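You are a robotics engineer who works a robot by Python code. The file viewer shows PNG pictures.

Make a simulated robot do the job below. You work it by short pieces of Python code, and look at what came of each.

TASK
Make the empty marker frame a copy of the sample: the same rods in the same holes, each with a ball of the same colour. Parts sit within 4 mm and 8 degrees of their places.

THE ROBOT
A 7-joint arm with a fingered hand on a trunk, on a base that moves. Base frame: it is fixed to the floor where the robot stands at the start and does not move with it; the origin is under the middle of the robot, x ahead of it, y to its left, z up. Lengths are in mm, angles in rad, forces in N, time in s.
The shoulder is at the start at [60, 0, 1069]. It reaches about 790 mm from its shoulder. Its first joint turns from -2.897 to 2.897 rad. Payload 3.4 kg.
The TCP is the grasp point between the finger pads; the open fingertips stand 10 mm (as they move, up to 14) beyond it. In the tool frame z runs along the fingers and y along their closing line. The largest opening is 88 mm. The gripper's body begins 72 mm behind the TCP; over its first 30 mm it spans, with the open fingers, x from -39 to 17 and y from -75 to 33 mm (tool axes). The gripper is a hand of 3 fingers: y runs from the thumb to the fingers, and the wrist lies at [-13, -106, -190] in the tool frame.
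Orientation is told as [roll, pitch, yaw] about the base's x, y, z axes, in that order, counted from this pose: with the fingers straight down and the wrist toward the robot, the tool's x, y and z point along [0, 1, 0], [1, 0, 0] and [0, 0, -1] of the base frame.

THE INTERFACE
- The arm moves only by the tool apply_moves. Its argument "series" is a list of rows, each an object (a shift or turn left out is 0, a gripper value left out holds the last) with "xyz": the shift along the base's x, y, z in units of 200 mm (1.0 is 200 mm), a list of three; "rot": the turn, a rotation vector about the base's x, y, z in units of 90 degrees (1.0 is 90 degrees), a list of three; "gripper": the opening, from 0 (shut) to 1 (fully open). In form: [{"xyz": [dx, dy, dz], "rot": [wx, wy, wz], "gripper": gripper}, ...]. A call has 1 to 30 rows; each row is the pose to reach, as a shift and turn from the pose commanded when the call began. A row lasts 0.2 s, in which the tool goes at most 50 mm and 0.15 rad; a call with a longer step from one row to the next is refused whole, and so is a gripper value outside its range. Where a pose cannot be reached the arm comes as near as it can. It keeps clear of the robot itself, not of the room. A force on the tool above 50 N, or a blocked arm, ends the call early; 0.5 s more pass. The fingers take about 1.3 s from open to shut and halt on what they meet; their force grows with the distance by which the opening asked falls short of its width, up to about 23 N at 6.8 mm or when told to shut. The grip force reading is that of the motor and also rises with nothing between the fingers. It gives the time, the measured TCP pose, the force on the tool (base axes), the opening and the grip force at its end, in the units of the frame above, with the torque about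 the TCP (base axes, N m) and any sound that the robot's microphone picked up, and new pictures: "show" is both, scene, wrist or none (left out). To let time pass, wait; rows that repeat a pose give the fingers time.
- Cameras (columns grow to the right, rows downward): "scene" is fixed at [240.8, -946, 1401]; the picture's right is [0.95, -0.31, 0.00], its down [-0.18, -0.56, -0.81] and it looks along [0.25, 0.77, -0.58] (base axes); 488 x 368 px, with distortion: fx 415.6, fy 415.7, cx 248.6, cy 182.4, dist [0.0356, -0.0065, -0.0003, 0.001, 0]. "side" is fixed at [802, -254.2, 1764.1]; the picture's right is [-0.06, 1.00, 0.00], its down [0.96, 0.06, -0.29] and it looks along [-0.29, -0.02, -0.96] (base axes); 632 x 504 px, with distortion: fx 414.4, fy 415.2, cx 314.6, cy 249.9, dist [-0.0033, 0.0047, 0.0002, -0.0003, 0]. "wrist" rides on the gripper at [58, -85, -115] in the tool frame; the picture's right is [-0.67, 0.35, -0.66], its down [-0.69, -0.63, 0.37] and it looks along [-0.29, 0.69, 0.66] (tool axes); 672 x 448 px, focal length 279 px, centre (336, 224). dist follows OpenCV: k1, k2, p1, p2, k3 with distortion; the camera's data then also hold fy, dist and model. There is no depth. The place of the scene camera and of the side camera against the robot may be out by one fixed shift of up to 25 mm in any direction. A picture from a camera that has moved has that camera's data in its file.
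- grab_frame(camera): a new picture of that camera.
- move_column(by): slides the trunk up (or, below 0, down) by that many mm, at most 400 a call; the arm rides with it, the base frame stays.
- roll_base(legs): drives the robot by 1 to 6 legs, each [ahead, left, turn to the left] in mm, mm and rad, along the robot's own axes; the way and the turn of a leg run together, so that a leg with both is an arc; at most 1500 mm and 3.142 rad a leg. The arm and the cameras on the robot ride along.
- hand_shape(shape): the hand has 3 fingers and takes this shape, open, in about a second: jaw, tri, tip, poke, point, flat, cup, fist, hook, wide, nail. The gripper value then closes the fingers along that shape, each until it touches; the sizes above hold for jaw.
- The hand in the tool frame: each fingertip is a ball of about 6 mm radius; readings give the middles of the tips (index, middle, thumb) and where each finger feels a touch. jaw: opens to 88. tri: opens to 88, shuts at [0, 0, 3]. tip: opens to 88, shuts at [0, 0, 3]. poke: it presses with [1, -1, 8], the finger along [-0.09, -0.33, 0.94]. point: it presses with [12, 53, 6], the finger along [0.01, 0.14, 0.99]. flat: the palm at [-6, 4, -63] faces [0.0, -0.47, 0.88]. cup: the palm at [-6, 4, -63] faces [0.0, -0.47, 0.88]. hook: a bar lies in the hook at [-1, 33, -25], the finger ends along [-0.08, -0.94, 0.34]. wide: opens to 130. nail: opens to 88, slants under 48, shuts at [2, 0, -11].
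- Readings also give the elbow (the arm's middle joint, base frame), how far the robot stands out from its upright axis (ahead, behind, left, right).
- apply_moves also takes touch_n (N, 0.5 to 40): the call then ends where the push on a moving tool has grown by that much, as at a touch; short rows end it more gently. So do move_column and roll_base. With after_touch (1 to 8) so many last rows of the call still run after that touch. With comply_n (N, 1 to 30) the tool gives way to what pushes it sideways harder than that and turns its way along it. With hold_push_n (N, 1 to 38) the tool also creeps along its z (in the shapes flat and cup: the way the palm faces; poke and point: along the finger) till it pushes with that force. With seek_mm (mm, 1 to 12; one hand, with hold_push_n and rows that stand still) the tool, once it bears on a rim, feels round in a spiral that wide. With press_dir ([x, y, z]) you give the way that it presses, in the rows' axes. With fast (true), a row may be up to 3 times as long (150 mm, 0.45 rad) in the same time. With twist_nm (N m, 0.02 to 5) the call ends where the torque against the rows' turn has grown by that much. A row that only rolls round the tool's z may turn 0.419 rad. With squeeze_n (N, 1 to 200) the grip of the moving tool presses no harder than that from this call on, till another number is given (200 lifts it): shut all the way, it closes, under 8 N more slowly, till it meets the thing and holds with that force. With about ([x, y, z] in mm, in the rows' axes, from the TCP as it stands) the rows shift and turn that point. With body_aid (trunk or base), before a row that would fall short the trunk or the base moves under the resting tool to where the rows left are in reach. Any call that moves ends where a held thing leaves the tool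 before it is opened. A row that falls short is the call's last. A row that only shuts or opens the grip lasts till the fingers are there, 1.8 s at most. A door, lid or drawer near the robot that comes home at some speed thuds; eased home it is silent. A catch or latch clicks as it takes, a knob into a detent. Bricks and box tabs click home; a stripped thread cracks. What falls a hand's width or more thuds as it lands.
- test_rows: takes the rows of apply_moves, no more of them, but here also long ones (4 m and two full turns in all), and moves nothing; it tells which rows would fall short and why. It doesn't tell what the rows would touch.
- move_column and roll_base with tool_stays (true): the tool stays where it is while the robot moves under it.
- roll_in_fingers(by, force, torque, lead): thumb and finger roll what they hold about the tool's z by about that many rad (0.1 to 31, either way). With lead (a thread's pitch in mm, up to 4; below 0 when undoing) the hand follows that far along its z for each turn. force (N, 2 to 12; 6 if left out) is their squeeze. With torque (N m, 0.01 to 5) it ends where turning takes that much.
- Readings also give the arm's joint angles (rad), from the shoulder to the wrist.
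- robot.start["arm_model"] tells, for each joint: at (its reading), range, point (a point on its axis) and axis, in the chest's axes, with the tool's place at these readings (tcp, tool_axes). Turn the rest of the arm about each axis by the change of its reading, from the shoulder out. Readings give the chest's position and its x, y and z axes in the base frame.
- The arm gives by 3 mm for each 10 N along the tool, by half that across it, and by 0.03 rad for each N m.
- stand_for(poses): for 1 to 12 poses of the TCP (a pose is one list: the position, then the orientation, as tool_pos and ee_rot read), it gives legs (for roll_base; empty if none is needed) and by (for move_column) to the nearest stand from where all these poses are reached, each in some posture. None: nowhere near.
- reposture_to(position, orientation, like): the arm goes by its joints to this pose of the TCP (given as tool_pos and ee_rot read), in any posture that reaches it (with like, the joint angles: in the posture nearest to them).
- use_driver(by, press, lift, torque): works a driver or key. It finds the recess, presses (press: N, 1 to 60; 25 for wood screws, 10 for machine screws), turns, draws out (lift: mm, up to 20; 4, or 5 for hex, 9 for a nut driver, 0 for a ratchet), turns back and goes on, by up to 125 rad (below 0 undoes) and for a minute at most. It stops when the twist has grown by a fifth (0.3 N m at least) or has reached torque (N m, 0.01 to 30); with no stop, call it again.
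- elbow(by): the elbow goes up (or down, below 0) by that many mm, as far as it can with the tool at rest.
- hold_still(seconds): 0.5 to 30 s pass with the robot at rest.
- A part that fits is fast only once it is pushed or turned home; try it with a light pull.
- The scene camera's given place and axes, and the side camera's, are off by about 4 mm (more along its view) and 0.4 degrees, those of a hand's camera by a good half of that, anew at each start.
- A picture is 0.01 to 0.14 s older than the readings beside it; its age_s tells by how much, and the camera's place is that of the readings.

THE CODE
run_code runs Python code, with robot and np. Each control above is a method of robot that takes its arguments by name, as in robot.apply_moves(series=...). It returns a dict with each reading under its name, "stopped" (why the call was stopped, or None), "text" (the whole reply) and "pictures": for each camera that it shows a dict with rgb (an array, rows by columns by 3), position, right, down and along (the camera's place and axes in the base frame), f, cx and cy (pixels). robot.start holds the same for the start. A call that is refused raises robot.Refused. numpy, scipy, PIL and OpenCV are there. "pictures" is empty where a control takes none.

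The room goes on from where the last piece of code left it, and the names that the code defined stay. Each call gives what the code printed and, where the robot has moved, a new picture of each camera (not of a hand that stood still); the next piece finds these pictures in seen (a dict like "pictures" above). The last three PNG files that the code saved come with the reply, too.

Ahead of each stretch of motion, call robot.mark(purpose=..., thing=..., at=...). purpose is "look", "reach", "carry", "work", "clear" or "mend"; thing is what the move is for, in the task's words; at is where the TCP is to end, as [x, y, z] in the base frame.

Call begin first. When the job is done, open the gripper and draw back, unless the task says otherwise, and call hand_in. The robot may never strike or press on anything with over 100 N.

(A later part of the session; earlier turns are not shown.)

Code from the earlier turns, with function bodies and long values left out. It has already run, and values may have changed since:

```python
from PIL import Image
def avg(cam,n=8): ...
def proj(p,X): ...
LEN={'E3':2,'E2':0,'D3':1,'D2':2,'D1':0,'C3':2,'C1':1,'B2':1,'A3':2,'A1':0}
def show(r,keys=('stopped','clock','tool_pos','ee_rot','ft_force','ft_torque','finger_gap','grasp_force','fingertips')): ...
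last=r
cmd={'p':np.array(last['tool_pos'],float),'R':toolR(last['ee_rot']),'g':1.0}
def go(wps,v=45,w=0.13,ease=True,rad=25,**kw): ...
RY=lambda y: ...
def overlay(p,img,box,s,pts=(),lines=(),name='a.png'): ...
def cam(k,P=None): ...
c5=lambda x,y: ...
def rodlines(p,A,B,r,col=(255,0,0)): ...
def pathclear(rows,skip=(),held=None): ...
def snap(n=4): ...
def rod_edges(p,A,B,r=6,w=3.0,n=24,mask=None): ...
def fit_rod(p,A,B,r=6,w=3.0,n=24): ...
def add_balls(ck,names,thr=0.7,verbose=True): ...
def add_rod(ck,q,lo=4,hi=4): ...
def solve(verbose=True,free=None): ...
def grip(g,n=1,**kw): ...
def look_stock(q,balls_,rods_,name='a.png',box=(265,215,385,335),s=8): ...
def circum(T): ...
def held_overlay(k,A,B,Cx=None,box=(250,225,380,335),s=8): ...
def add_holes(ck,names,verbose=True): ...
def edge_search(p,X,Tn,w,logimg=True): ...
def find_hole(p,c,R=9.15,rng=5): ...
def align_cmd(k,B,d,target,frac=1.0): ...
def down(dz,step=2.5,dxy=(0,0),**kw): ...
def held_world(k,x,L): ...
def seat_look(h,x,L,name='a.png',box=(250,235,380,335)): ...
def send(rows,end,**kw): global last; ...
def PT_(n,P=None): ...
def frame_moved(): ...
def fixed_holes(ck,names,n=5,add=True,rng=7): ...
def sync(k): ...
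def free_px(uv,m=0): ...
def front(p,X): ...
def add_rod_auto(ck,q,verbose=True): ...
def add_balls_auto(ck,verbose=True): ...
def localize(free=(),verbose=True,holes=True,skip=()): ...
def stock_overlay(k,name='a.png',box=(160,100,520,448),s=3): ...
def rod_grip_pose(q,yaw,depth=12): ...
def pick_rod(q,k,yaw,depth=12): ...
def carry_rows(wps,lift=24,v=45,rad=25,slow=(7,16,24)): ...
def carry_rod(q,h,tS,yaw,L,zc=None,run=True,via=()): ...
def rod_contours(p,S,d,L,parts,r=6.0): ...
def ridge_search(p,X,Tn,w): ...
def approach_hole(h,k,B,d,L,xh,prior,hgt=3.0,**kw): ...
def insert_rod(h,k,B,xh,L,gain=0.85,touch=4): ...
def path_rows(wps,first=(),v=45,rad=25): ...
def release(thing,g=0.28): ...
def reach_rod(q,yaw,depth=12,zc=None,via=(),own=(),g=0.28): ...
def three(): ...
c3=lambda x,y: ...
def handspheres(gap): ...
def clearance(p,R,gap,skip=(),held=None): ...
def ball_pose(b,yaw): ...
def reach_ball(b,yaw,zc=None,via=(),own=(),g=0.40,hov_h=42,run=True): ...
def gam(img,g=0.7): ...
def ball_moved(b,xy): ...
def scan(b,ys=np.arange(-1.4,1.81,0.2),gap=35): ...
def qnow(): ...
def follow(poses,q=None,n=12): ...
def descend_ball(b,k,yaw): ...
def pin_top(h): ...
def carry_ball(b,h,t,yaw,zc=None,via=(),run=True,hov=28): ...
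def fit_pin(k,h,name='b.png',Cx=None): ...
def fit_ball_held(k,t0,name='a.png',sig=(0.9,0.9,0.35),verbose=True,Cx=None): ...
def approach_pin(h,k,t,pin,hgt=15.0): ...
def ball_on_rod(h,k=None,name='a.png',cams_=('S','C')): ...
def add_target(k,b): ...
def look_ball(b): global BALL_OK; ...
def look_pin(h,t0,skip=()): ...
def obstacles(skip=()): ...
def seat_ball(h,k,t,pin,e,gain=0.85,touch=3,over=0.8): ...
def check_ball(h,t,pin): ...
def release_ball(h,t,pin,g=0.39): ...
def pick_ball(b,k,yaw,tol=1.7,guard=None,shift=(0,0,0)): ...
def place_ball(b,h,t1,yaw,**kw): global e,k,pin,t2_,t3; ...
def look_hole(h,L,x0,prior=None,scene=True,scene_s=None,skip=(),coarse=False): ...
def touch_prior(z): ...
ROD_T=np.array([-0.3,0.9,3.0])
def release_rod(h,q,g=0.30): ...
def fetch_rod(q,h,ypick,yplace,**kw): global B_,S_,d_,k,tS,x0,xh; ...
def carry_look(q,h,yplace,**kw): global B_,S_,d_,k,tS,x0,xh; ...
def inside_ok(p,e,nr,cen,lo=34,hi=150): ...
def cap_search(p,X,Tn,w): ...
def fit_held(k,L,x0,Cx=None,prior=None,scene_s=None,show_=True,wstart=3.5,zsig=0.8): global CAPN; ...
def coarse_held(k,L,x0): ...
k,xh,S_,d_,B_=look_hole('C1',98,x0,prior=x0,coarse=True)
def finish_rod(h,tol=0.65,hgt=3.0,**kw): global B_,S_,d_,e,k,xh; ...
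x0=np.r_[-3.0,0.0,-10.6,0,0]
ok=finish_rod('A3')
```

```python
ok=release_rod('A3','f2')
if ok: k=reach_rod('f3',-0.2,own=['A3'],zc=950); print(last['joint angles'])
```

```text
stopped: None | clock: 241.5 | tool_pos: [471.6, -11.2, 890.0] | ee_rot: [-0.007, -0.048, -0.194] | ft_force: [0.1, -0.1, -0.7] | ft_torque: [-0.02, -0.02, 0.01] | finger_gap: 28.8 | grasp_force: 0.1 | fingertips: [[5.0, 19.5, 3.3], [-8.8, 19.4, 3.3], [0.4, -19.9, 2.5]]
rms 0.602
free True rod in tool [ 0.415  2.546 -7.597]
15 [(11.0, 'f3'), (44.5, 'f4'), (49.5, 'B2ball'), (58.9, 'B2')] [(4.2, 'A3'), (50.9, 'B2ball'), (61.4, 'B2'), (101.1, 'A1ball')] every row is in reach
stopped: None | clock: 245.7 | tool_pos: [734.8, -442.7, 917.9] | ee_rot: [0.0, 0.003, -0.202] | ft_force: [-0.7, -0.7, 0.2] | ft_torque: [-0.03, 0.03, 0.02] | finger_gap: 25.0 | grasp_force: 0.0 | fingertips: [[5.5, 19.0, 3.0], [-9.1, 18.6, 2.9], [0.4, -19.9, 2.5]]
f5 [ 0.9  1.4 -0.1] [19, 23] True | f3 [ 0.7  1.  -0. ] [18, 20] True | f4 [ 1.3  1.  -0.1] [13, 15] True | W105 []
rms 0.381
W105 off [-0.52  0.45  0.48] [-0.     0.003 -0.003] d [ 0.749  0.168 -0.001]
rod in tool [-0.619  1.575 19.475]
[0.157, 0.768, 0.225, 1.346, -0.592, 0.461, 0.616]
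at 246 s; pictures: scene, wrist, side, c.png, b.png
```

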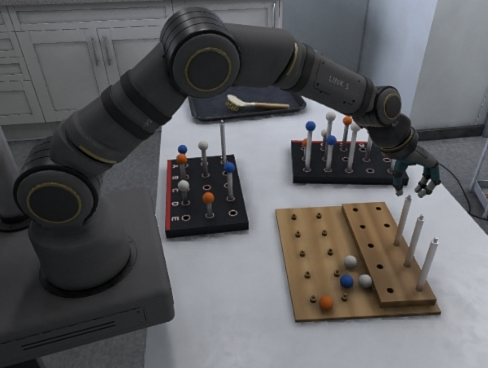

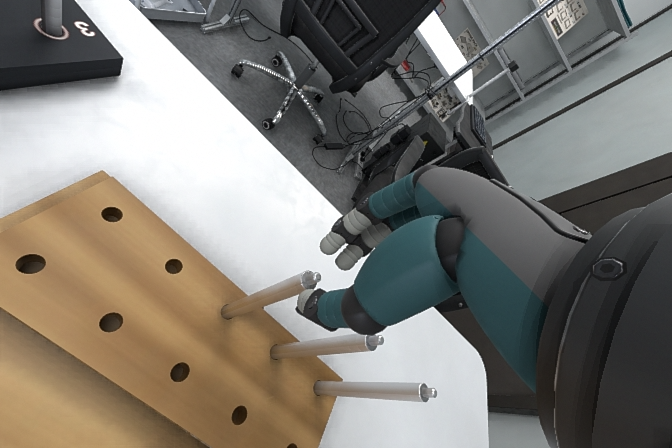

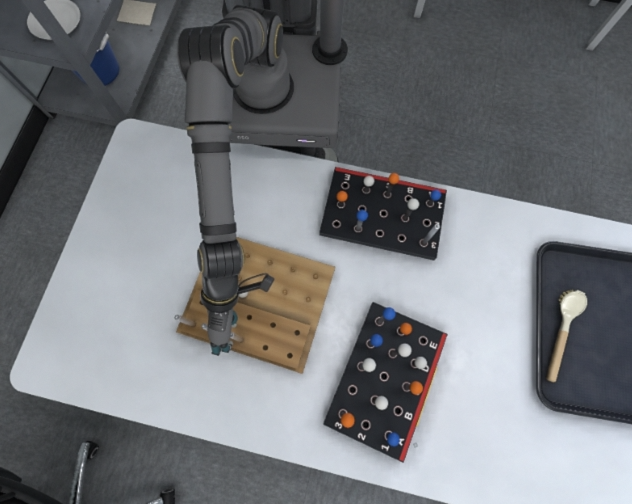

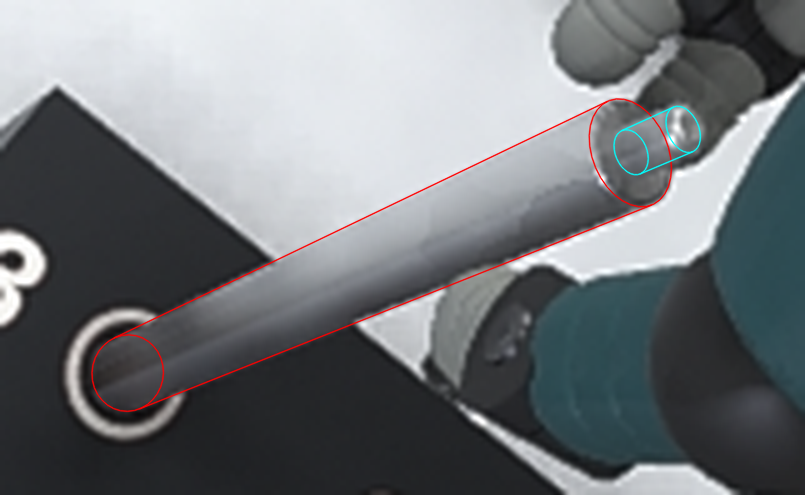

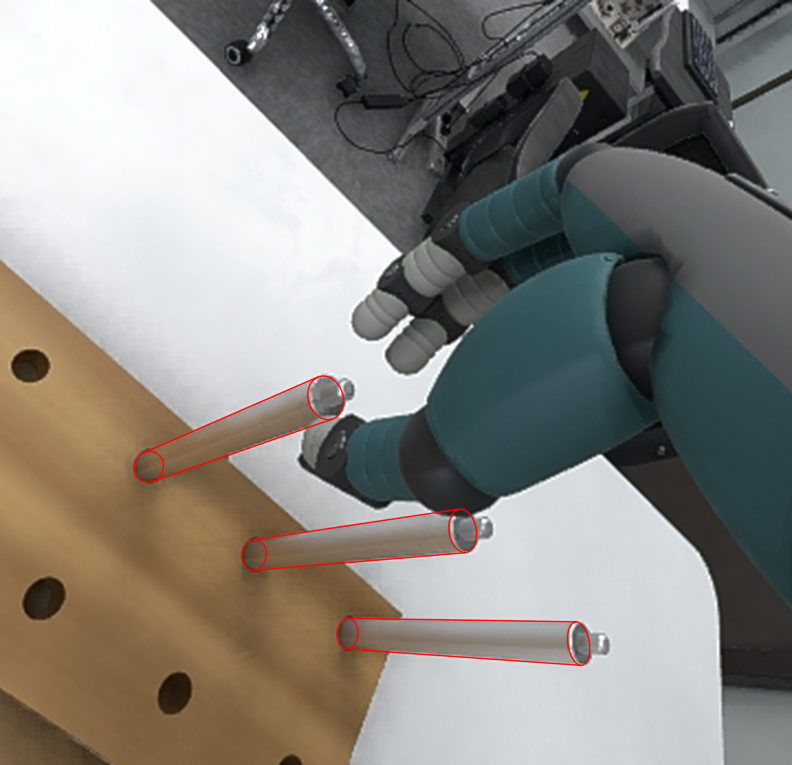

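```python
ok=fetch_rod('f3','C3',-0.2,-0.2,via=[((545,-185,950),-0.2)]); print(ok)
```

```text
stopped: None | clock: 248.4 | tool_pos: [735.9, -443.1, 889.6] | ee_rot: [0.0, 0.003, -0.202] | ft_force: [0.7, -0.1, 0.4] | ft_torque: [0.0, -0.01, -0.01] | finger_gap: 3.9 | grasp_force: 4.5 | fingertips: [[5.1, 5.3, 4.2], [-8.4, 5.6, 2.9], [0.0, -13.3, 1.7]]
touch [[1.2, 1.0, 3.4], [-6.3, 3.1, 3.7], [-0.8, -7.9, 2.7]]
rms 0.765
W106 off [ 0.24 -0.4  -1.05] [ 0.001  0.003 -0.003] d [ 0.518  0.271 -0.001]
rod in tool [  0.045   0.555 -10.049]
16 [(31.7, 'D3ball'), (38.1, 'D3'), (40.4, 'f4'), (49.6, 'p5')] every row is in reach
stopped: None | clock: 252.6 | tool_pos: [455.2, -120.1, 917.5] | ee_rot: [-0.002, 0.003, -0.202] | ft_force: [-0.4, -0.9, -0.6] | ft_torque: [0.05, 0.03, 0.0] | finger_gap: 3.6 | grasp_force: 5.4 | fingertips: [[6.3, 4.5, 2.9], [-10.8, 5.8, 3.0], [-0.8, -10.6, 2.1]]
[[1.6, 1.3, 2.6], [-7.1, 2.9, 3.2], [-1.0, -7.3, 1.3]] [-0.784, 0.414, 0.236, 1.925, -1.014, 0.84, 1.911]
rms 0.596
coarse [ -2.619  -0.287 -10.049  -0.004  -0.039]
held [ -1.804  -0.687 -10.583  -0.012  -0.034] bottom in tool [ -3.469  -5.359 127.328] inl 0.87 cap pts 14
W107 n 14 bottom - hole [-5.081  0.297 12.9  ] dir [-0.039 -0.005 -0.999] off [-0.635  0.166 -1.743] [-0.     0.003 -0.003]
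True
at 253 s; pictures: scene, wrist, side, b.png, a.png
```

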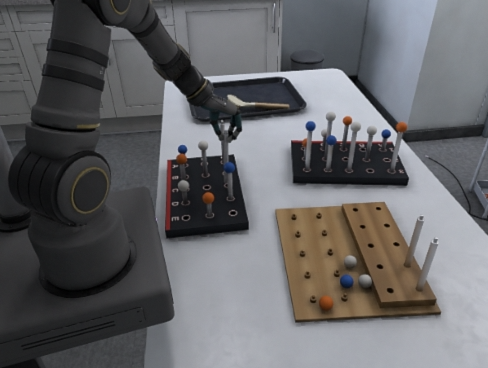

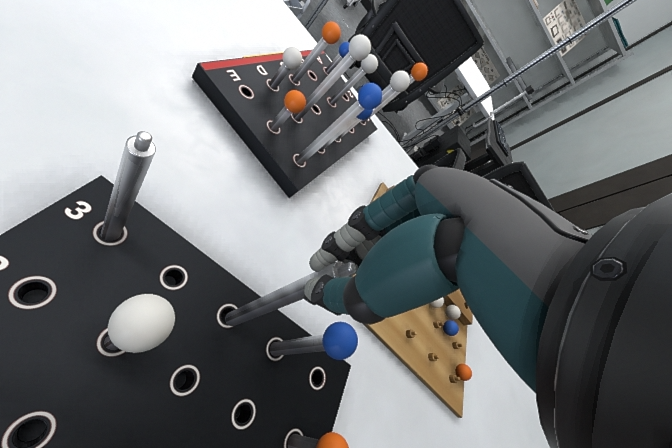

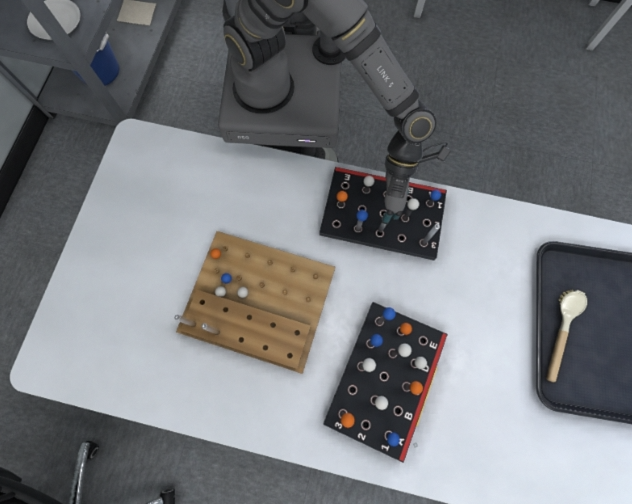

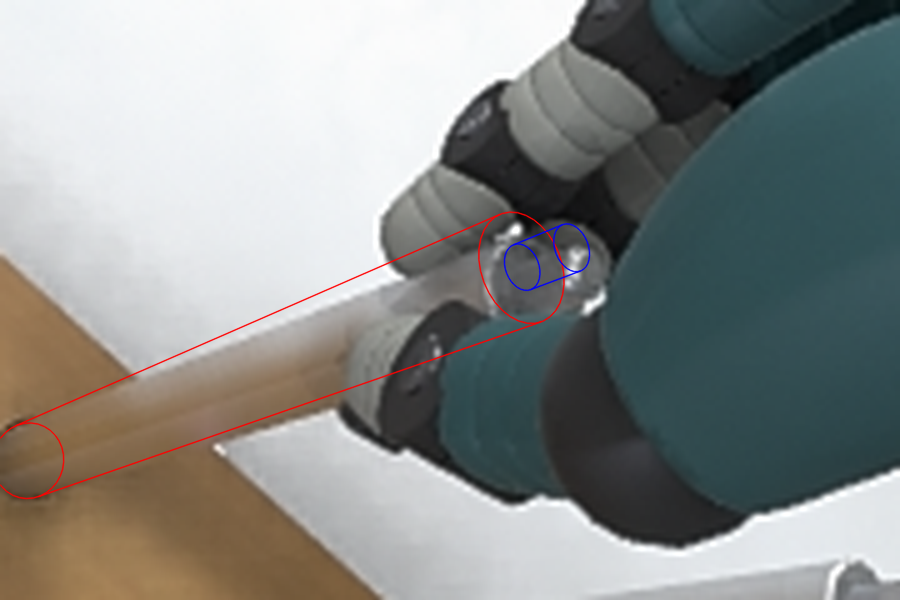

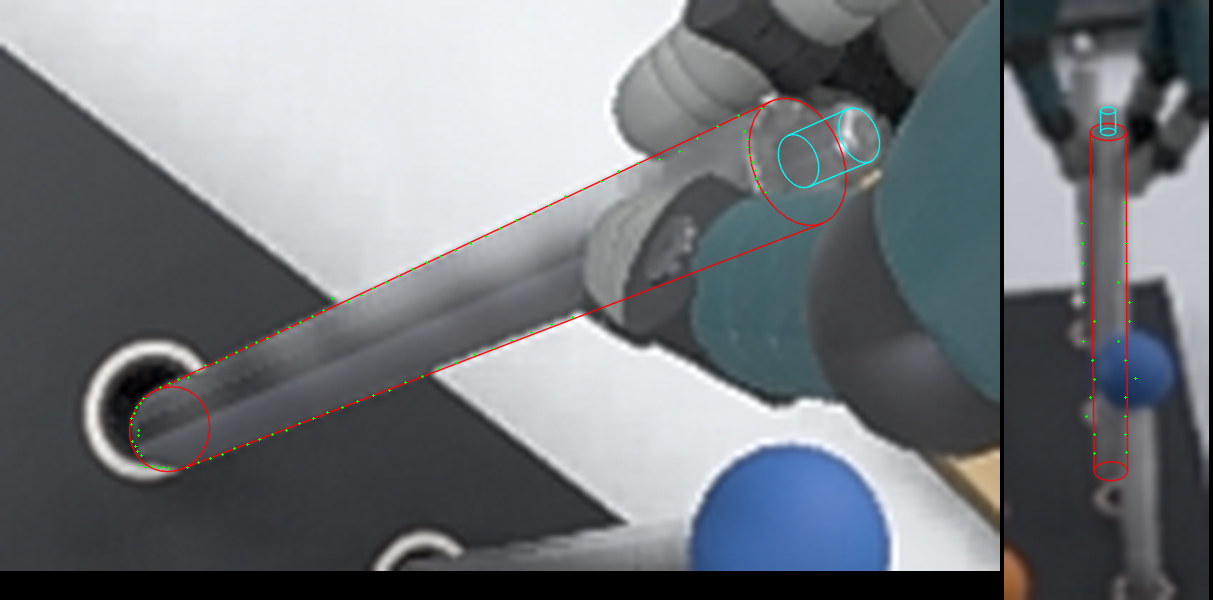

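```python
print(x0)
k,xh,S_,d_,B_=look_hole('C3',138,xh,prior=x0,scene=False)
```

```text
[ -2.668  -0.792 -10.049   0.      0.   ]
rms 0.596
held [-2.323  0.12  -9.588 -0.01  -0.038] bottom in tool [ -3.695  -5.065 128.308] inl 0.94 cap pts 14
W108 n 14 bottom - hole [-4.842  0.016 11.92 ] dir [-0.042 -0.002 -0.999] off [-0.633  0.167 -1.743] [-0.     0.003 -0.003]
at 253 s; pictures: a.png
```

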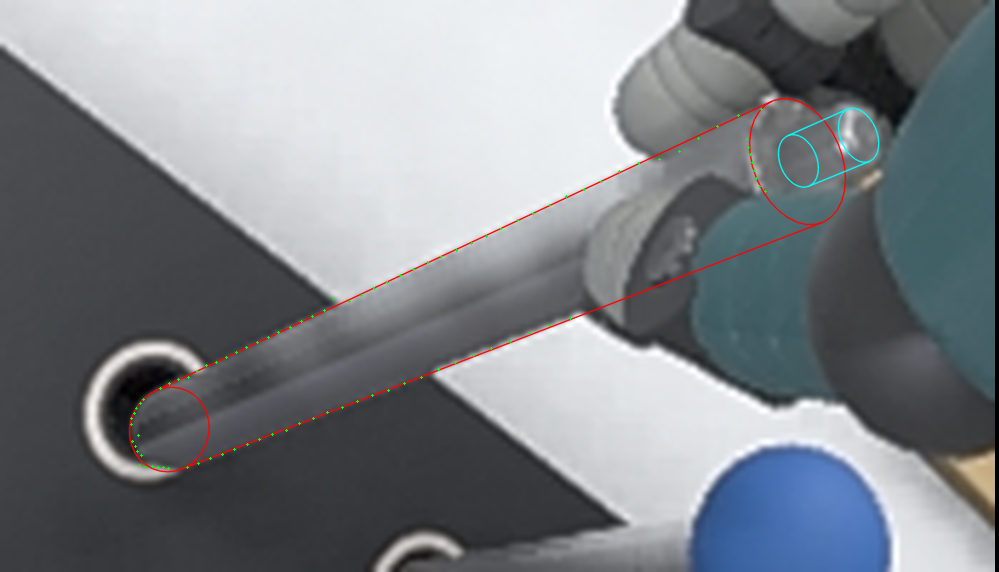

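```python
ok=finish_rod('C3',scene=False); print(ok)
```

```text
stopped: None | clock: 253.6 | tool_pos: [457.1, -119.7, 909.8] | ee_rot: [0.011, -0.04, -0.2] | ft_force: [0.3, 0.3, -0.9] | ft_torque: [-0.01, 0.01, 0.0] | finger_gap: 3.6 | grasp_force: 4.6 | fingertips: [[6.3, 4.5, 2.9], [-10.8, 5.8, 3.0], [-0.8, -10.6, 2.1]]
rms 0.574
held [-2.376  0.355 -9.541 -0.01  -0.044] bottom in tool [ -3.762  -5.775 128.315] inl 0.93 cap pts 18
W109 n 12 bottom - hole [0.933 0.269 4.278] dir [-0.004  0.002 -1.   ] off [1.339 0.059 1.318] [ 0.001 -0.002  0.003]
stopped: None | clock: 254.3 | tool_pos: [454.2, -121.1, 906.7] | ee_rot: [0.01, -0.05, -0.197] | ft_force: [0.5, -0.2, -0.5] | ft_torque: [0.01, -0.01, -0.02] | finger_gap: 3.6 | grasp_force: 5.3 | fingertips: [[6.3, 4.5, 2.9], [-10.8, 5.8, 3.0], [-0.8, -10.6, 2.1]]
rms 0.612
held [-2.303  0.166 -9.767 -0.011 -0.043] bottom in tool [ -3.771  -5.807 128.095] inl 0.93 cap pts 18
W110 n 12 bottom - hole [-0.111 -0.931  1.437] dir [ 0.005 -0.002 -1.   ] off [-0.6   -0.767 -0.683] [-0.001 -0.004  0.002]
stopped: None | clock: 254.8 | tool_pos: [457.3, -118.6, 907.6] | ee_rot: [0.012, -0.043, -0.197] | ft_force: [0.4, 0.1, -1.1] | ft_torque: [0.0, 0.02, -0.02] | finger_gap: 3.6 | grasp_force: 5.4 | fingertips: [[6.3, 4.5, 2.9], [-10.8, 5.8, 3.0], [-0.8, -10.6, 2.1]]
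rms 0.678
held [-2.446  0.469 -9.417 -0.009 -0.045] bottom in tool [ -3.734  -5.718 128.438] inl 0.93 cap pts 18
W111 n 14 bottom - hole [0.853 0.627 1.47 ] dir [-0.003  0.001 -1.   ] off [0.969 0.696 0.205] [-0.001  0.002 -0.001]
NOT INSERTED
False
at 255 s; pictures: scene, wrist, side, a.png, b.png
```

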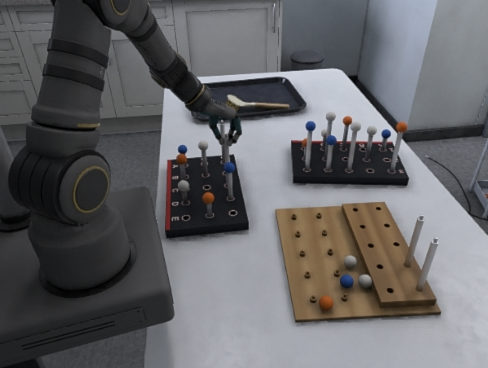

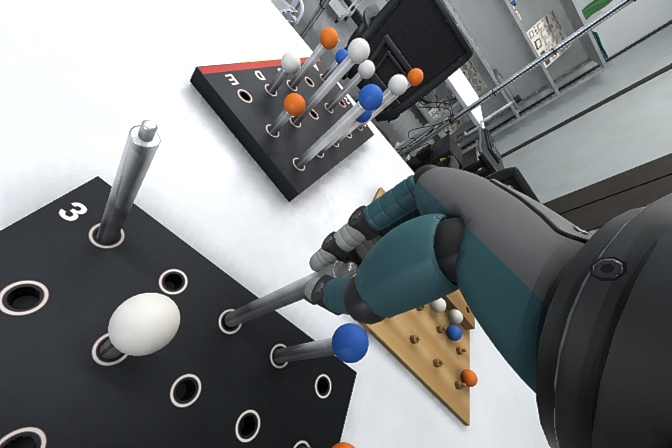

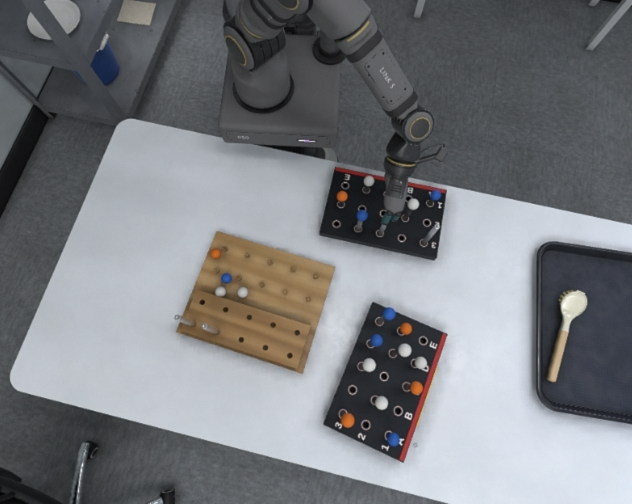

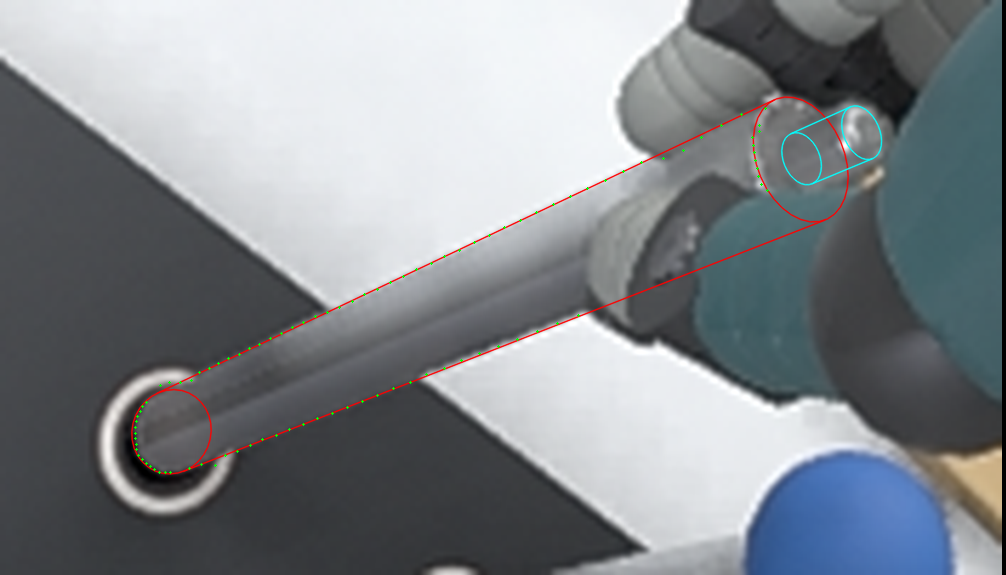

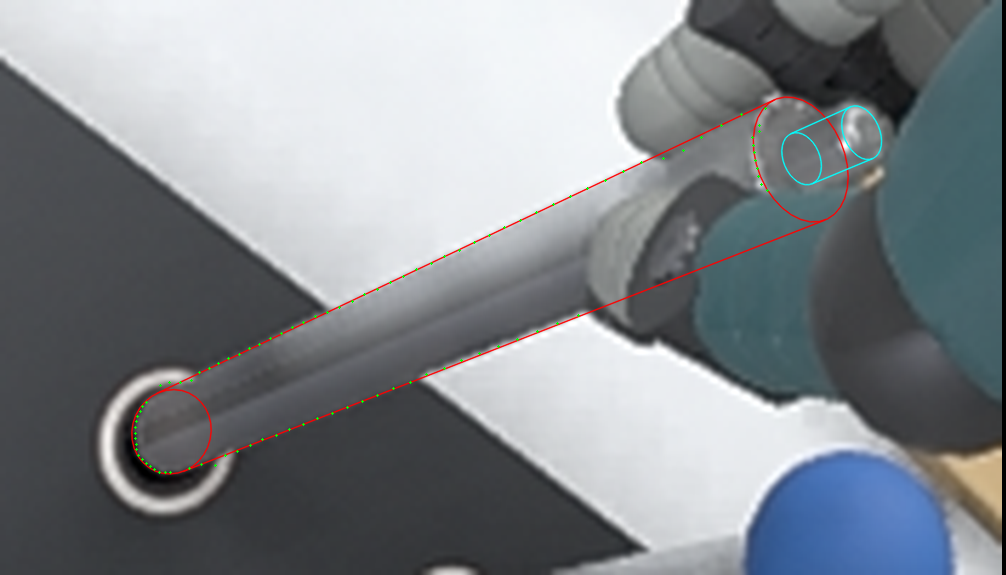

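```python
k,e=insert_rod('C3',k,B_,xh,138,gain=0.75,touch=3); print(e)
```

```text
stopped: stopped in row 5: the force on the tool changed by as much as was asked; the commanded pose now lies on the row's line, as far along as the tool got | clock: 256.2 | tool_pos: [455.7, -120.5, 905.1] | ee_rot: [0.008, -0.04, -0.196] | ft_force: [-0.6, -0.2, -0.5] | ft_torque: [-0.01, 0.0, -0.02] | finger_gap: 3.9 | grasp_force: 5.9 | fingertips: [[6.3, 4.5, 2.9], [-9.0, 6.1, 2.9], [-0.8, -10.6, 2.1]]
[[2.2, 2.2, 3.3], [-6.8, 2.9, 3.3], [-1.3, -7.4, 2.7]]
rms 0.661
W112 shoulder [  0.772  -0.845 138.   ] bottom [ 0.066 -0.779  0.001] off [ 0.122 -0.883  0.579]
[ 0.066 -0.779  0.001]
at 256 s; pictures: scene, wrist, side, a.png
```

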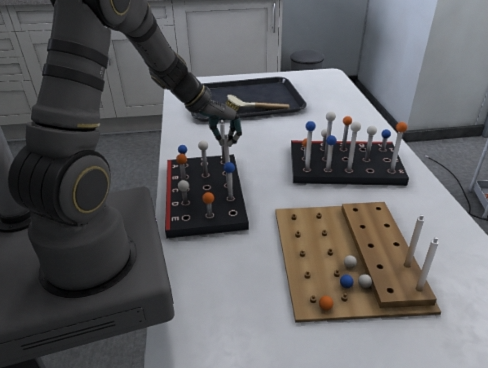

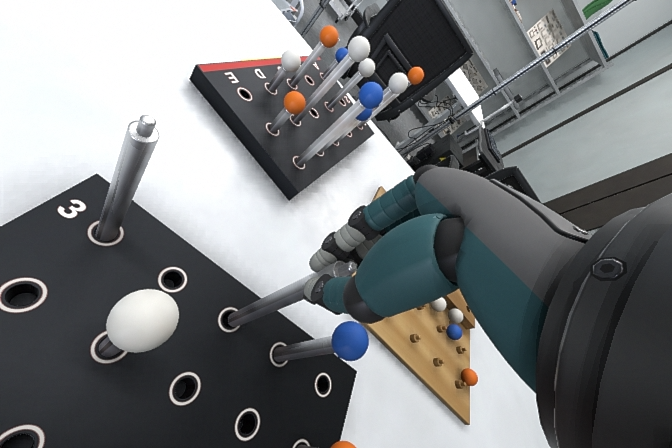

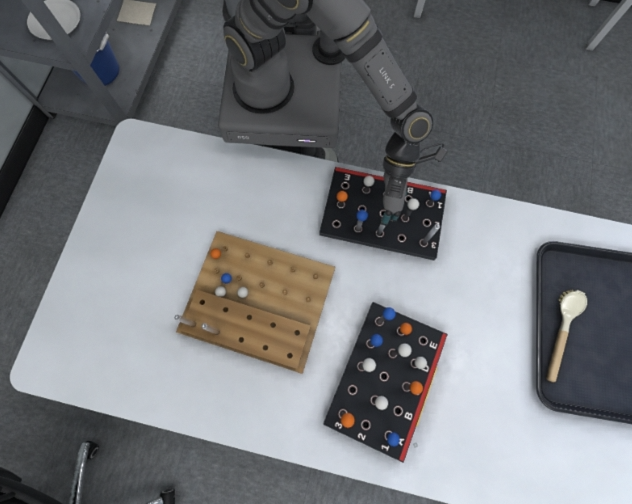

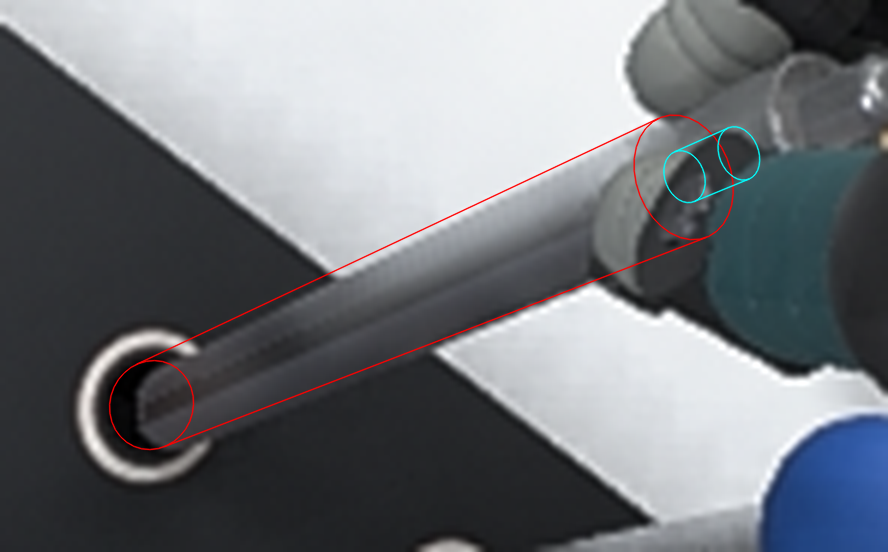

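```python
x0=touch_prior(xh[2]); print(x0)
k,xh,S_,d_,B_=look_hole('C3',138,xh,prior=x0,scene=False,coarse=True)
Image.open('a.png').save('b.png')
pw=cam(k); hh=PT_('hC3'); uv=proj(pw,[hh])[0]
th=np.linspace(0,2*np.pi,60); ring=lambda r,c:np.c_[c[0]+r*np.cos(th),c[1]+r*np.sin(th),np.full(60,c[2])]
overlay(pw,gam(avg('wrist',4)['rgb'],0.6),(uv[0]-22,uv[1]-20,uv[0]+30,uv[1]+20),18,[],[(ring(6.0,hh),(255,0,0)),(ring(6,B_),(0,255,0))],'a.png')
```

```text
[-1.837 -0.425 -9.417  0.     0.   ]
rms 0.583
coarse [-2.263  0.329 -9.417 -0.024 -0.034]
held [-2.379  0.437 -9.95  -0.025 -0.036] bottom in tool [ -5.892  -4.488 127.918] inl 0.95 cap pts 18
W113 n 15 bottom - hole [ 0.822 -3.122  0.754] dir [ 0.002 -0.017 -1.   ] off [-0.028 -0.937  0.785] [0.    0.001 0.   ]
at 256 s; pictures: b.png, a.png
```

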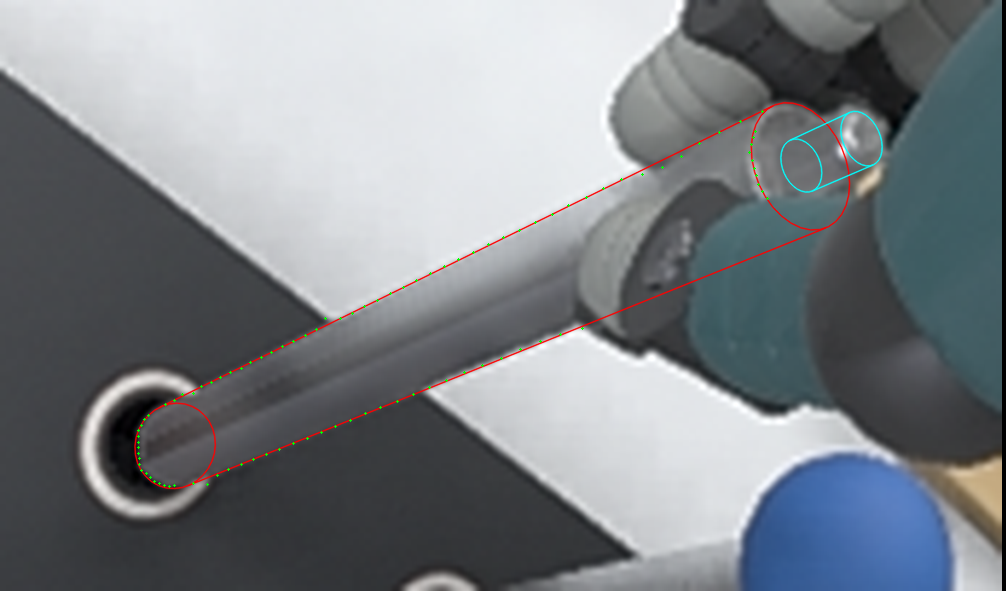

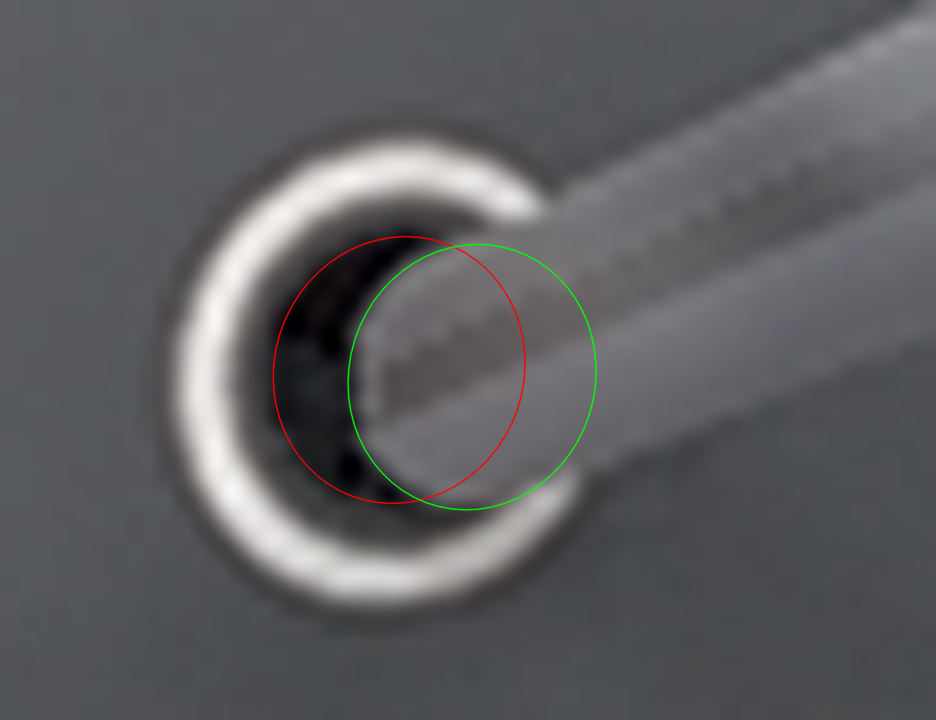

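```python
def finish_rod2(h,hgt=3.0,tol=0.65,**kw):
    global k,xh,S_,d_,B_,e
    L=58+40*LEN[h]; hh=PT_('h'+h)
    k,xh,S_,d_,B_=approach_hole(h,k,B_,d_,L,xh,x0,hgt=hgt,**kw); Image.open('a.png').save('b.png')
    for it in range(3):
        e=B_-hh
        if CAPN<9: print('poor fit'); return False
        if np.hypot(*e[:2])<tol+0.1*it and np.hypot(*d_[:2])<0.02:
            k,e=insert_rod(h,k,B_,xh,L,gain=0.55,touch=3); return e[2]<-17.3
        if it==2: break
        sync(k); g_=0.6 if np.hypot(*e[:2])<1.6 else 0.85
        if np.hypot(*d_[:2])>0.012: pn,Rn=align_cmd(k,B_,d_,np.r_[hh[:2]+e[:2]*(1-g_),hh[2]+1.8])
        else: pn,Rn=cmd['p']+np.r_[-g_*e[:2],min(0,1.8-e[2]) if e[2]>1.0 else 1.5-e[2]],cmd['R']
        r=go([(pn,Rn,None)],v=8,w=0.04); show(r)
        k,xh,S_,d_,B_=look_hole(h,L,xh,prior=x0,**kw); Image.open('a.png').save('b.png')
    print('NOT INSERTED'); return False
robot.mark(purpose='mend',thing='long rod into hole C3',at=[float(v) for v in cmd['p']+[-0.8,3,-18]])
ok=finish_rod2('C3',hgt=2.6,scene=False); print(ok)
```

```text
stopped: None | clock: 256.8 | tool_pos: [453.8, -118.4, 906.8] | ee_rot: [0.026, -0.038, -0.197] | ft_force: [0.2, -0.2, -0.9] | ft_torque: [0.01, 0.0, 0.0] | finger_gap: 3.8 | grasp_force: 5.0 | fingertips: [[6.3, 4.5, 2.9], [-9.0, 6.1, 2.9], [-0.8, -10.6, 2.1]]
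rms 0.584
held [-2.469  0.531 -9.826 -0.019 -0.042] bottom in tool [ -5.098  -5.207 128.03 ] inl 0.92 cap pts 18
W114 n 15 bottom - hole [-1.142  1.462  1.82 ] dir [-0.003  0.007 -1.   ] off [-0.73   0.591 -0.662] [-0.    -0.001  0.   ]
stopped: None | clock: 257.3 | tool_pos: [454.7, -120.5, 907.6] | ee_rot: [0.026, -0.034, -0.2] | ft_force: [-0.9, 0.0, -0.2] | ft_torque: [0.02, -0.01, 0.02] | finger_gap: 3.8 | grasp_force: 5.4 | fingertips: [[6.3, 4.5, 2.9], [-9.0, 6.1, 2.9], [-0.8, -10.6, 2.1]]
rms 0.609
held [-2.504  0.544 -9.613 -0.014 -0.039] bottom in tool [ -4.483  -4.899 128.266] inl 0.95 cap pts 18
W115 n 15 bottom - hole [0.159 1.694 2.145] dir [-0.002  0.013 -1.   ] off [0.06  0.71  0.554] [ 0.002  0.001 -0.001]
stopped: None | clock: 258.0 | tool_pos: [454.4, -118.8, 907.2] | ee_rot: [0.014, -0.042, -0.197] | ft_force: [-0.3, 0.3, -0.6] | ft_torque: [0.02, -0.03, -0.02] | finger_gap: 3.8 | grasp_force: 4.6 | fingertips: [[6.3, 4.5, 2.9], [-9.0, 6.1, 2.9], [-0.8, -10.6, 2.1]]
rms 0.638
held [-2.571  0.596 -9.578 -0.013 -0.04 ] bottom in tool [ -4.406  -4.977 128.298] inl 0.93 cap pts 18
W116 n 17 bottom - hole [0.127 0.008 1.457] dir [ 0.002  0.001 -1.   ] off [-0.207 -0.294 -0.309] [-0.    -0.003  0.   ]
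stopped: None | clock: 260.3 | tool_pos: [453.9, -118.9, 885.7] | ee_rot: [0.013, -0.043, -0.196] | ft_force: [-0.3, -0.6, -1.1] | ft_torque: [-0.01, 0.0, 0.01] | finger_gap: 3.8 | grasp_force: 4.8 | fingertips: [[6.3, 4.5, 2.9], [-9.0, 6.1, 2.9], [-0.8, -10.6, 2.1]]
[[1.8, 1.7, 3.2], [-6.8, 3.1, 3.3], [-0.4, -6.4, 3.0]]
rms 0.693
W117 shoulder [ -0.043  -0.231 118.973] bottom [  0.322  -0.263 -19.027] off [ 0.201 -0.125  0.17 ]
True
at 260 s; pictures: scene, wrist, side, b.png, a.png
```

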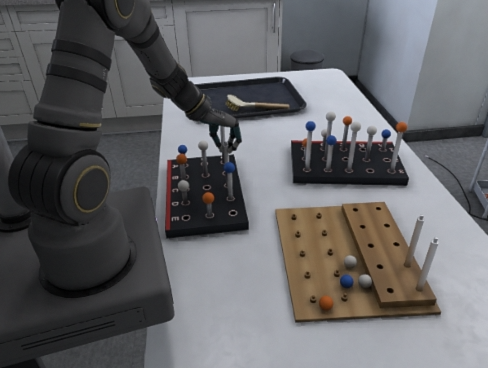

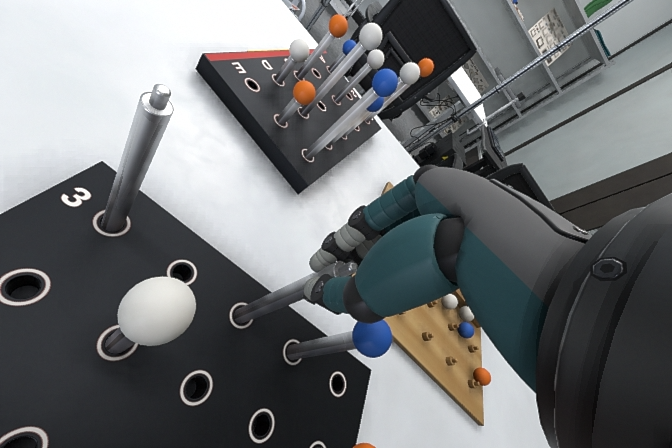

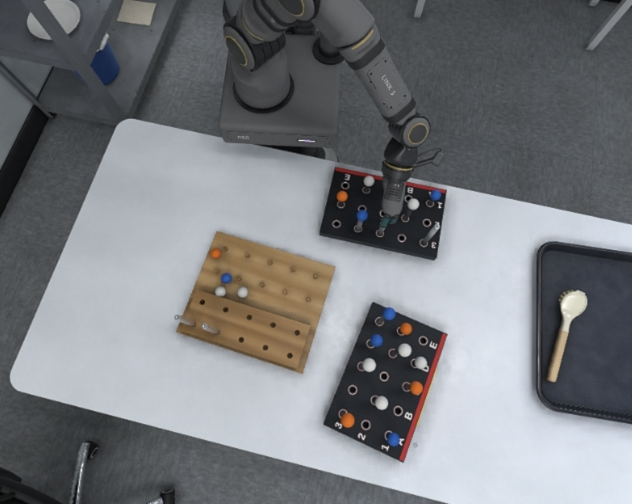

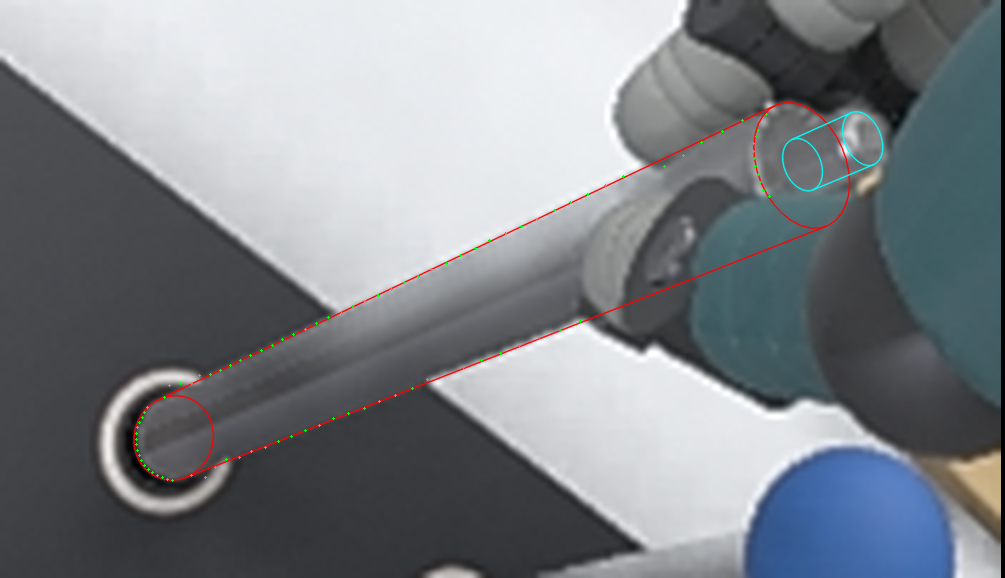

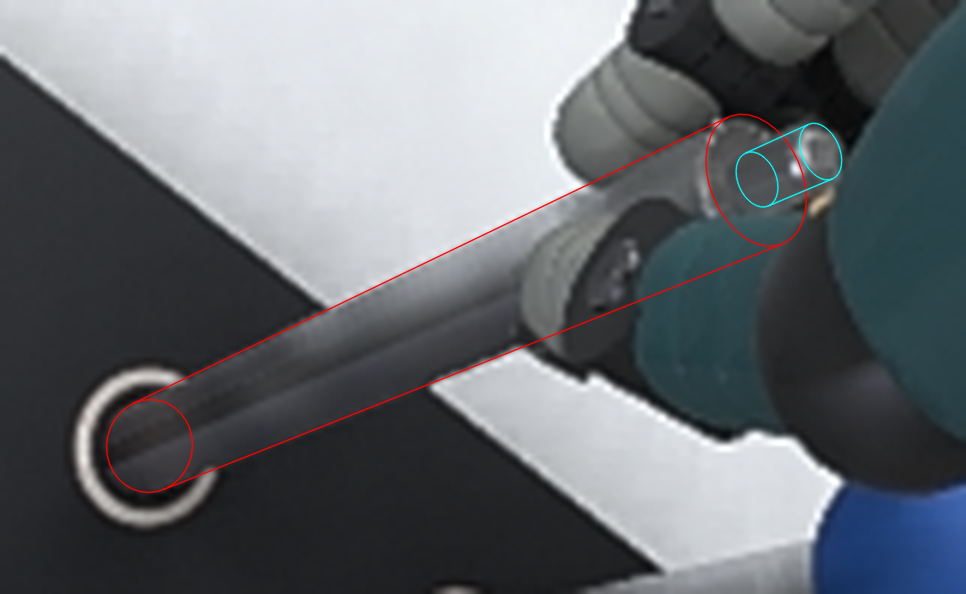

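```python
ok=release_rod('C3','f3')
if ok: k=reach_rod('f4',-0.3,own=['C3'],zc=947); print(last['joint angles'])
```

```text
stopped: None | clock: 261.7 | tool_pos: [454.3, -119.1, 885.5] | ee_rot: [0.013, -0.043, -0.196] | ft_force: [-0.2, -1.1, 1.2] | ft_torque: [0.01, 0.06, -0.01] | finger_gap: 24.3 | grasp_force: 0.1 | fingertips: [[6.4, 18.8, 4.0], [-9.2, 18.5, 3.2], [0.7, -20.0, 3.5]]
rms 0.633
free True rod in tool [ -2.058   0.181 -10.773]
14 [(11.0, 'f4'), (37.3, 'D3ball'), (42.7, 'f5'), (47.1, 'D3')] [(-0.1, 'C3'), (38.6, 'D3ball'), (49.7, 'D3'), (62.0, 'B2ball')] every row is in reach
stopped: None | clock: 265.7 | tool_pos: [720.0, -500.7, 917.2] | ee_rot: [0.001, 0.001, -0.297] | ft_force: [0.3, 0.1, -0.3] | ft_torque: [0.01, -0.07, -0.02] | finger_gap: 23.6 | grasp_force: 0.1 | fingertips: [[4.4, 18.0, 3.6], [-8.7, 18.2, 2.8], [0.2, -18.7, 3.1]]
f5 [-0.8 -0.4 -0.2] [11, 22] False | f4 [-0.6 -0.6 -0.1] [18, 22] True | W119 []
rms 0.387
W119 off [-0.89  0.24 -1.31] [0.002 0.001 0.001] d [-0.289 -0.234 -0.   ]
rod in tool [-0.294  1.846 17.687]
[0.227, 0.721, 0.169, 1.421, -0.539, 0.414, 0.597]
at 266 s; pictures: scene, wrist, side, c.png, b.png
```

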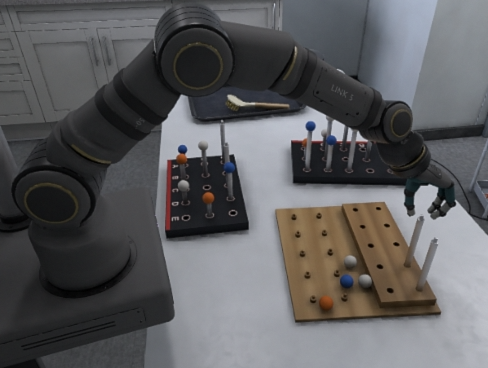

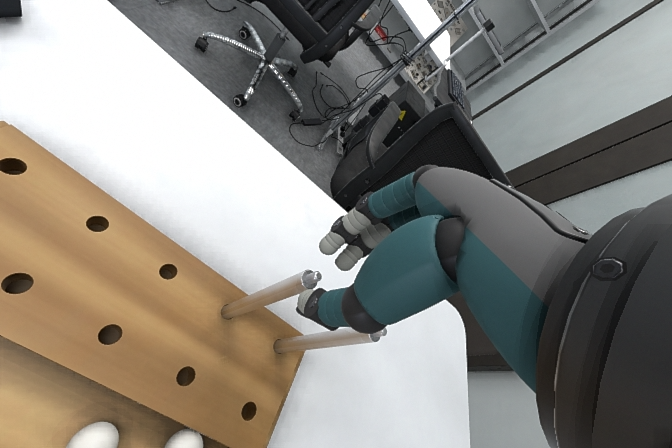

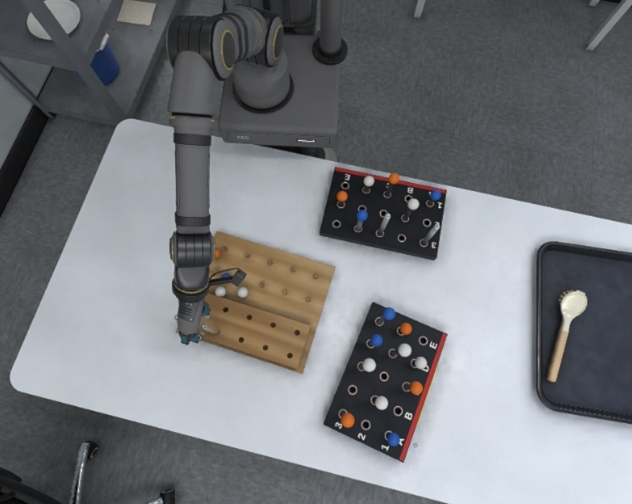

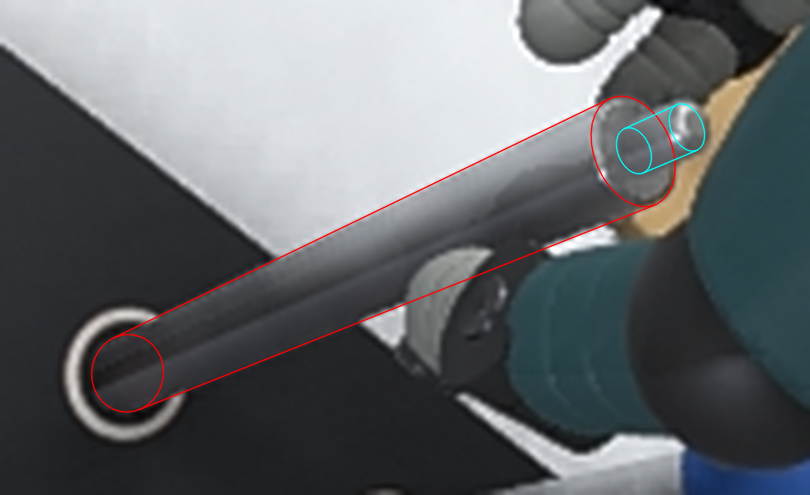

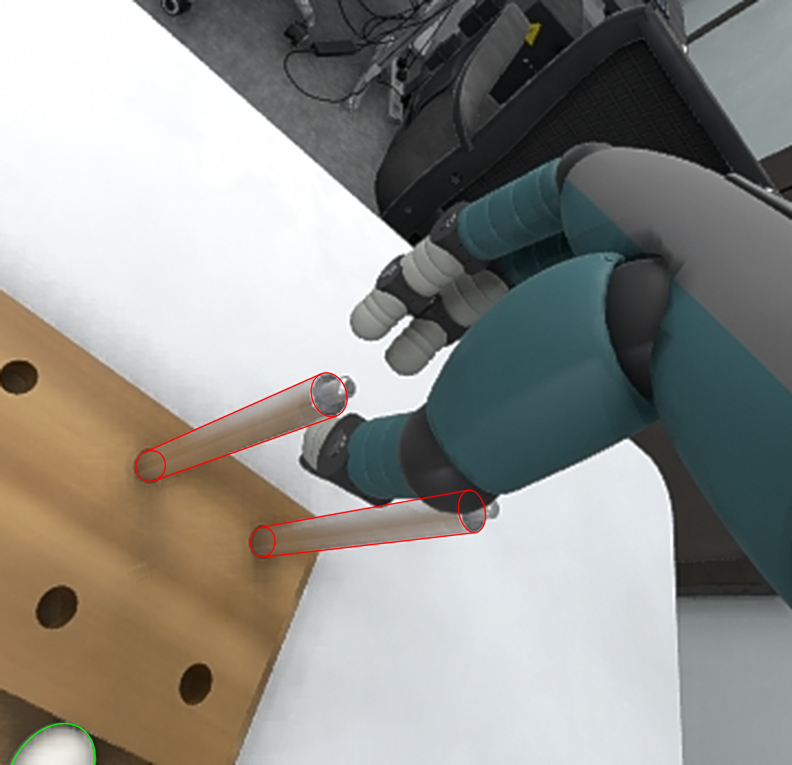

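```python
for h in ('D2','E3'):
  for y in np.arange(-0.8,0.41,0.2):
    R=RY(y); p=PT_('h'+h)+[0,0,120-12]-R@ROD_T; print(h,round(y,2),clearance(p,R,27,['f4'])[:3])
```

```text
D2 -0.8 [(20.6, 'D3ball'), (32.1, 'D3'), (39.6, 'C1ball')]
D2 -0.6 [(17.9, 'D3ball'), (30.0, 'D3'), (41.2, 'C1ball')]
D2 -0.4 [(16.6, 'D3ball'), (29.0, 'D3'), (43.9, 'C1ball')]
D2 -0.2 [(16.6, 'D3ball'), (28.8, 'D3'), (43.1, 'C3')]
D2 -0.0 [(14.2, 'D3ball'), (26.8, 'D3'), (38.0, 'C3')]
D2 0.2 [(13.8, 'D3ball'), (26.5, 'D3'), (34.2, 'C3')]
D2 0.4 [(15.5, 'D3ball'), (27.9, 'D3'), (32.3, 'C3')]
E3 -0.8 [(30.2, 'D3ball'), (39.8, 'D3'), (49.9, 'E2ball')]
E3 -0.6 [(34.1, 'D3ball'), (43.6, 'D3'), (48.1, 'E2ball')]
E3 -0.4 [(38.2, 'D3ball'), (47.0, 'E2ball'), (47.4, 'D3')]
E3 -0.2 [(38.4, 'D3ball'), (46.4, 'E2ball'), (47.7, 'D3')]
E3 -0.0 [(34.7, 'D3ball'), (44.2, 'D3'), (46.6, 'E2ball')]
E3 0.2 [(31.1, 'D3ball'), (40.8, 'D3'), (47.5, 'E2ball')]
E3 0.4 [(27.8, 'D3ball'), (37.7, 'D3'), (49.1, 'E2ball')]
at 266 s; pictures: none, as the robot has not moved
```

```python
k,tS=pick_rod('f4',k,-0.3); Image.open('a.png').save('b.png')
if three(): 
    ok=carry_look('f4','D2',-0.3,zc=992,via=[((432,-275,992),-0.3)]); print(ok)
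```

```text
stopped: None | clock: 268.4 | tool_pos: [721.8, -499.5, 891.0] | ee_rot: [0.001, 0.001, -0.297] | ft_force: [-0.5, 0.0, -0.7] | ft_torque: [-0.01, 0.0, 0.0] | finger_gap: 4.3 | grasp_force: 5.4 | fingertips: [[6.2, 6.9, 2.5], [-10.2, 8.1, 3.6], [0.0, -10.8, 1.7]]
touch [[2.1, 4.0, 2.4], [-7.0, 5.4, 3.1], [-0.8, -5.9, 1.6]]
rms 0.723
W120 off [0.28 1.13 1.16] [0.002 0.    0.001] d [0. 0. 0.]
rod in tool [-1.445  0.956 -7.848]
19 [(29.0, 'D3ball'), (29.0, 'E2ball'), (35.8, 'D3'), (36.5, 'D1ball')] every row is in reach
stopped: None | clock: 273.4 | tool_pos: [390.1, -166.0, 923.3] | ee_rot: [-0.005, 0.001, -0.3] | ft_force: [0.3, -0.2, -1.0] | ft_torque: [0.05, 0.02, -0.01] | finger_gap: 3.2 | grasp_force: 7.0 | fingertips: [[5.3, 5.1, 3.2], [-8.7, 8.1, 3.0], [-1.4, -9.1, 1.6]]
[[1.6, 3.6, 3.5], [-7.0, 4.8, 3.2], [-0.5, -4.7, 2.9]] [-0.419, 0.26, 0.717, 2.201, -1.063, 0.97, 2.149]
rms 0.639
coarse [-2.66   1.877 -7.848  0.011 -0.044]
held [-2.962  1.539 -8.172  0.014 -0.038] bottom in tool [ -1.034  -3.723 129.714] inl 0.89 cap pts 17
W121 n 7 bottom - hole [-4.945  1.664 16.034] dir [-0.036  0.02  -0.999] off [ 0.032 -0.244  1.583] [-0.005  0.003  0.001]
True
at 273 s; pictures: scene, wrist, side, b.png, a.png
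```

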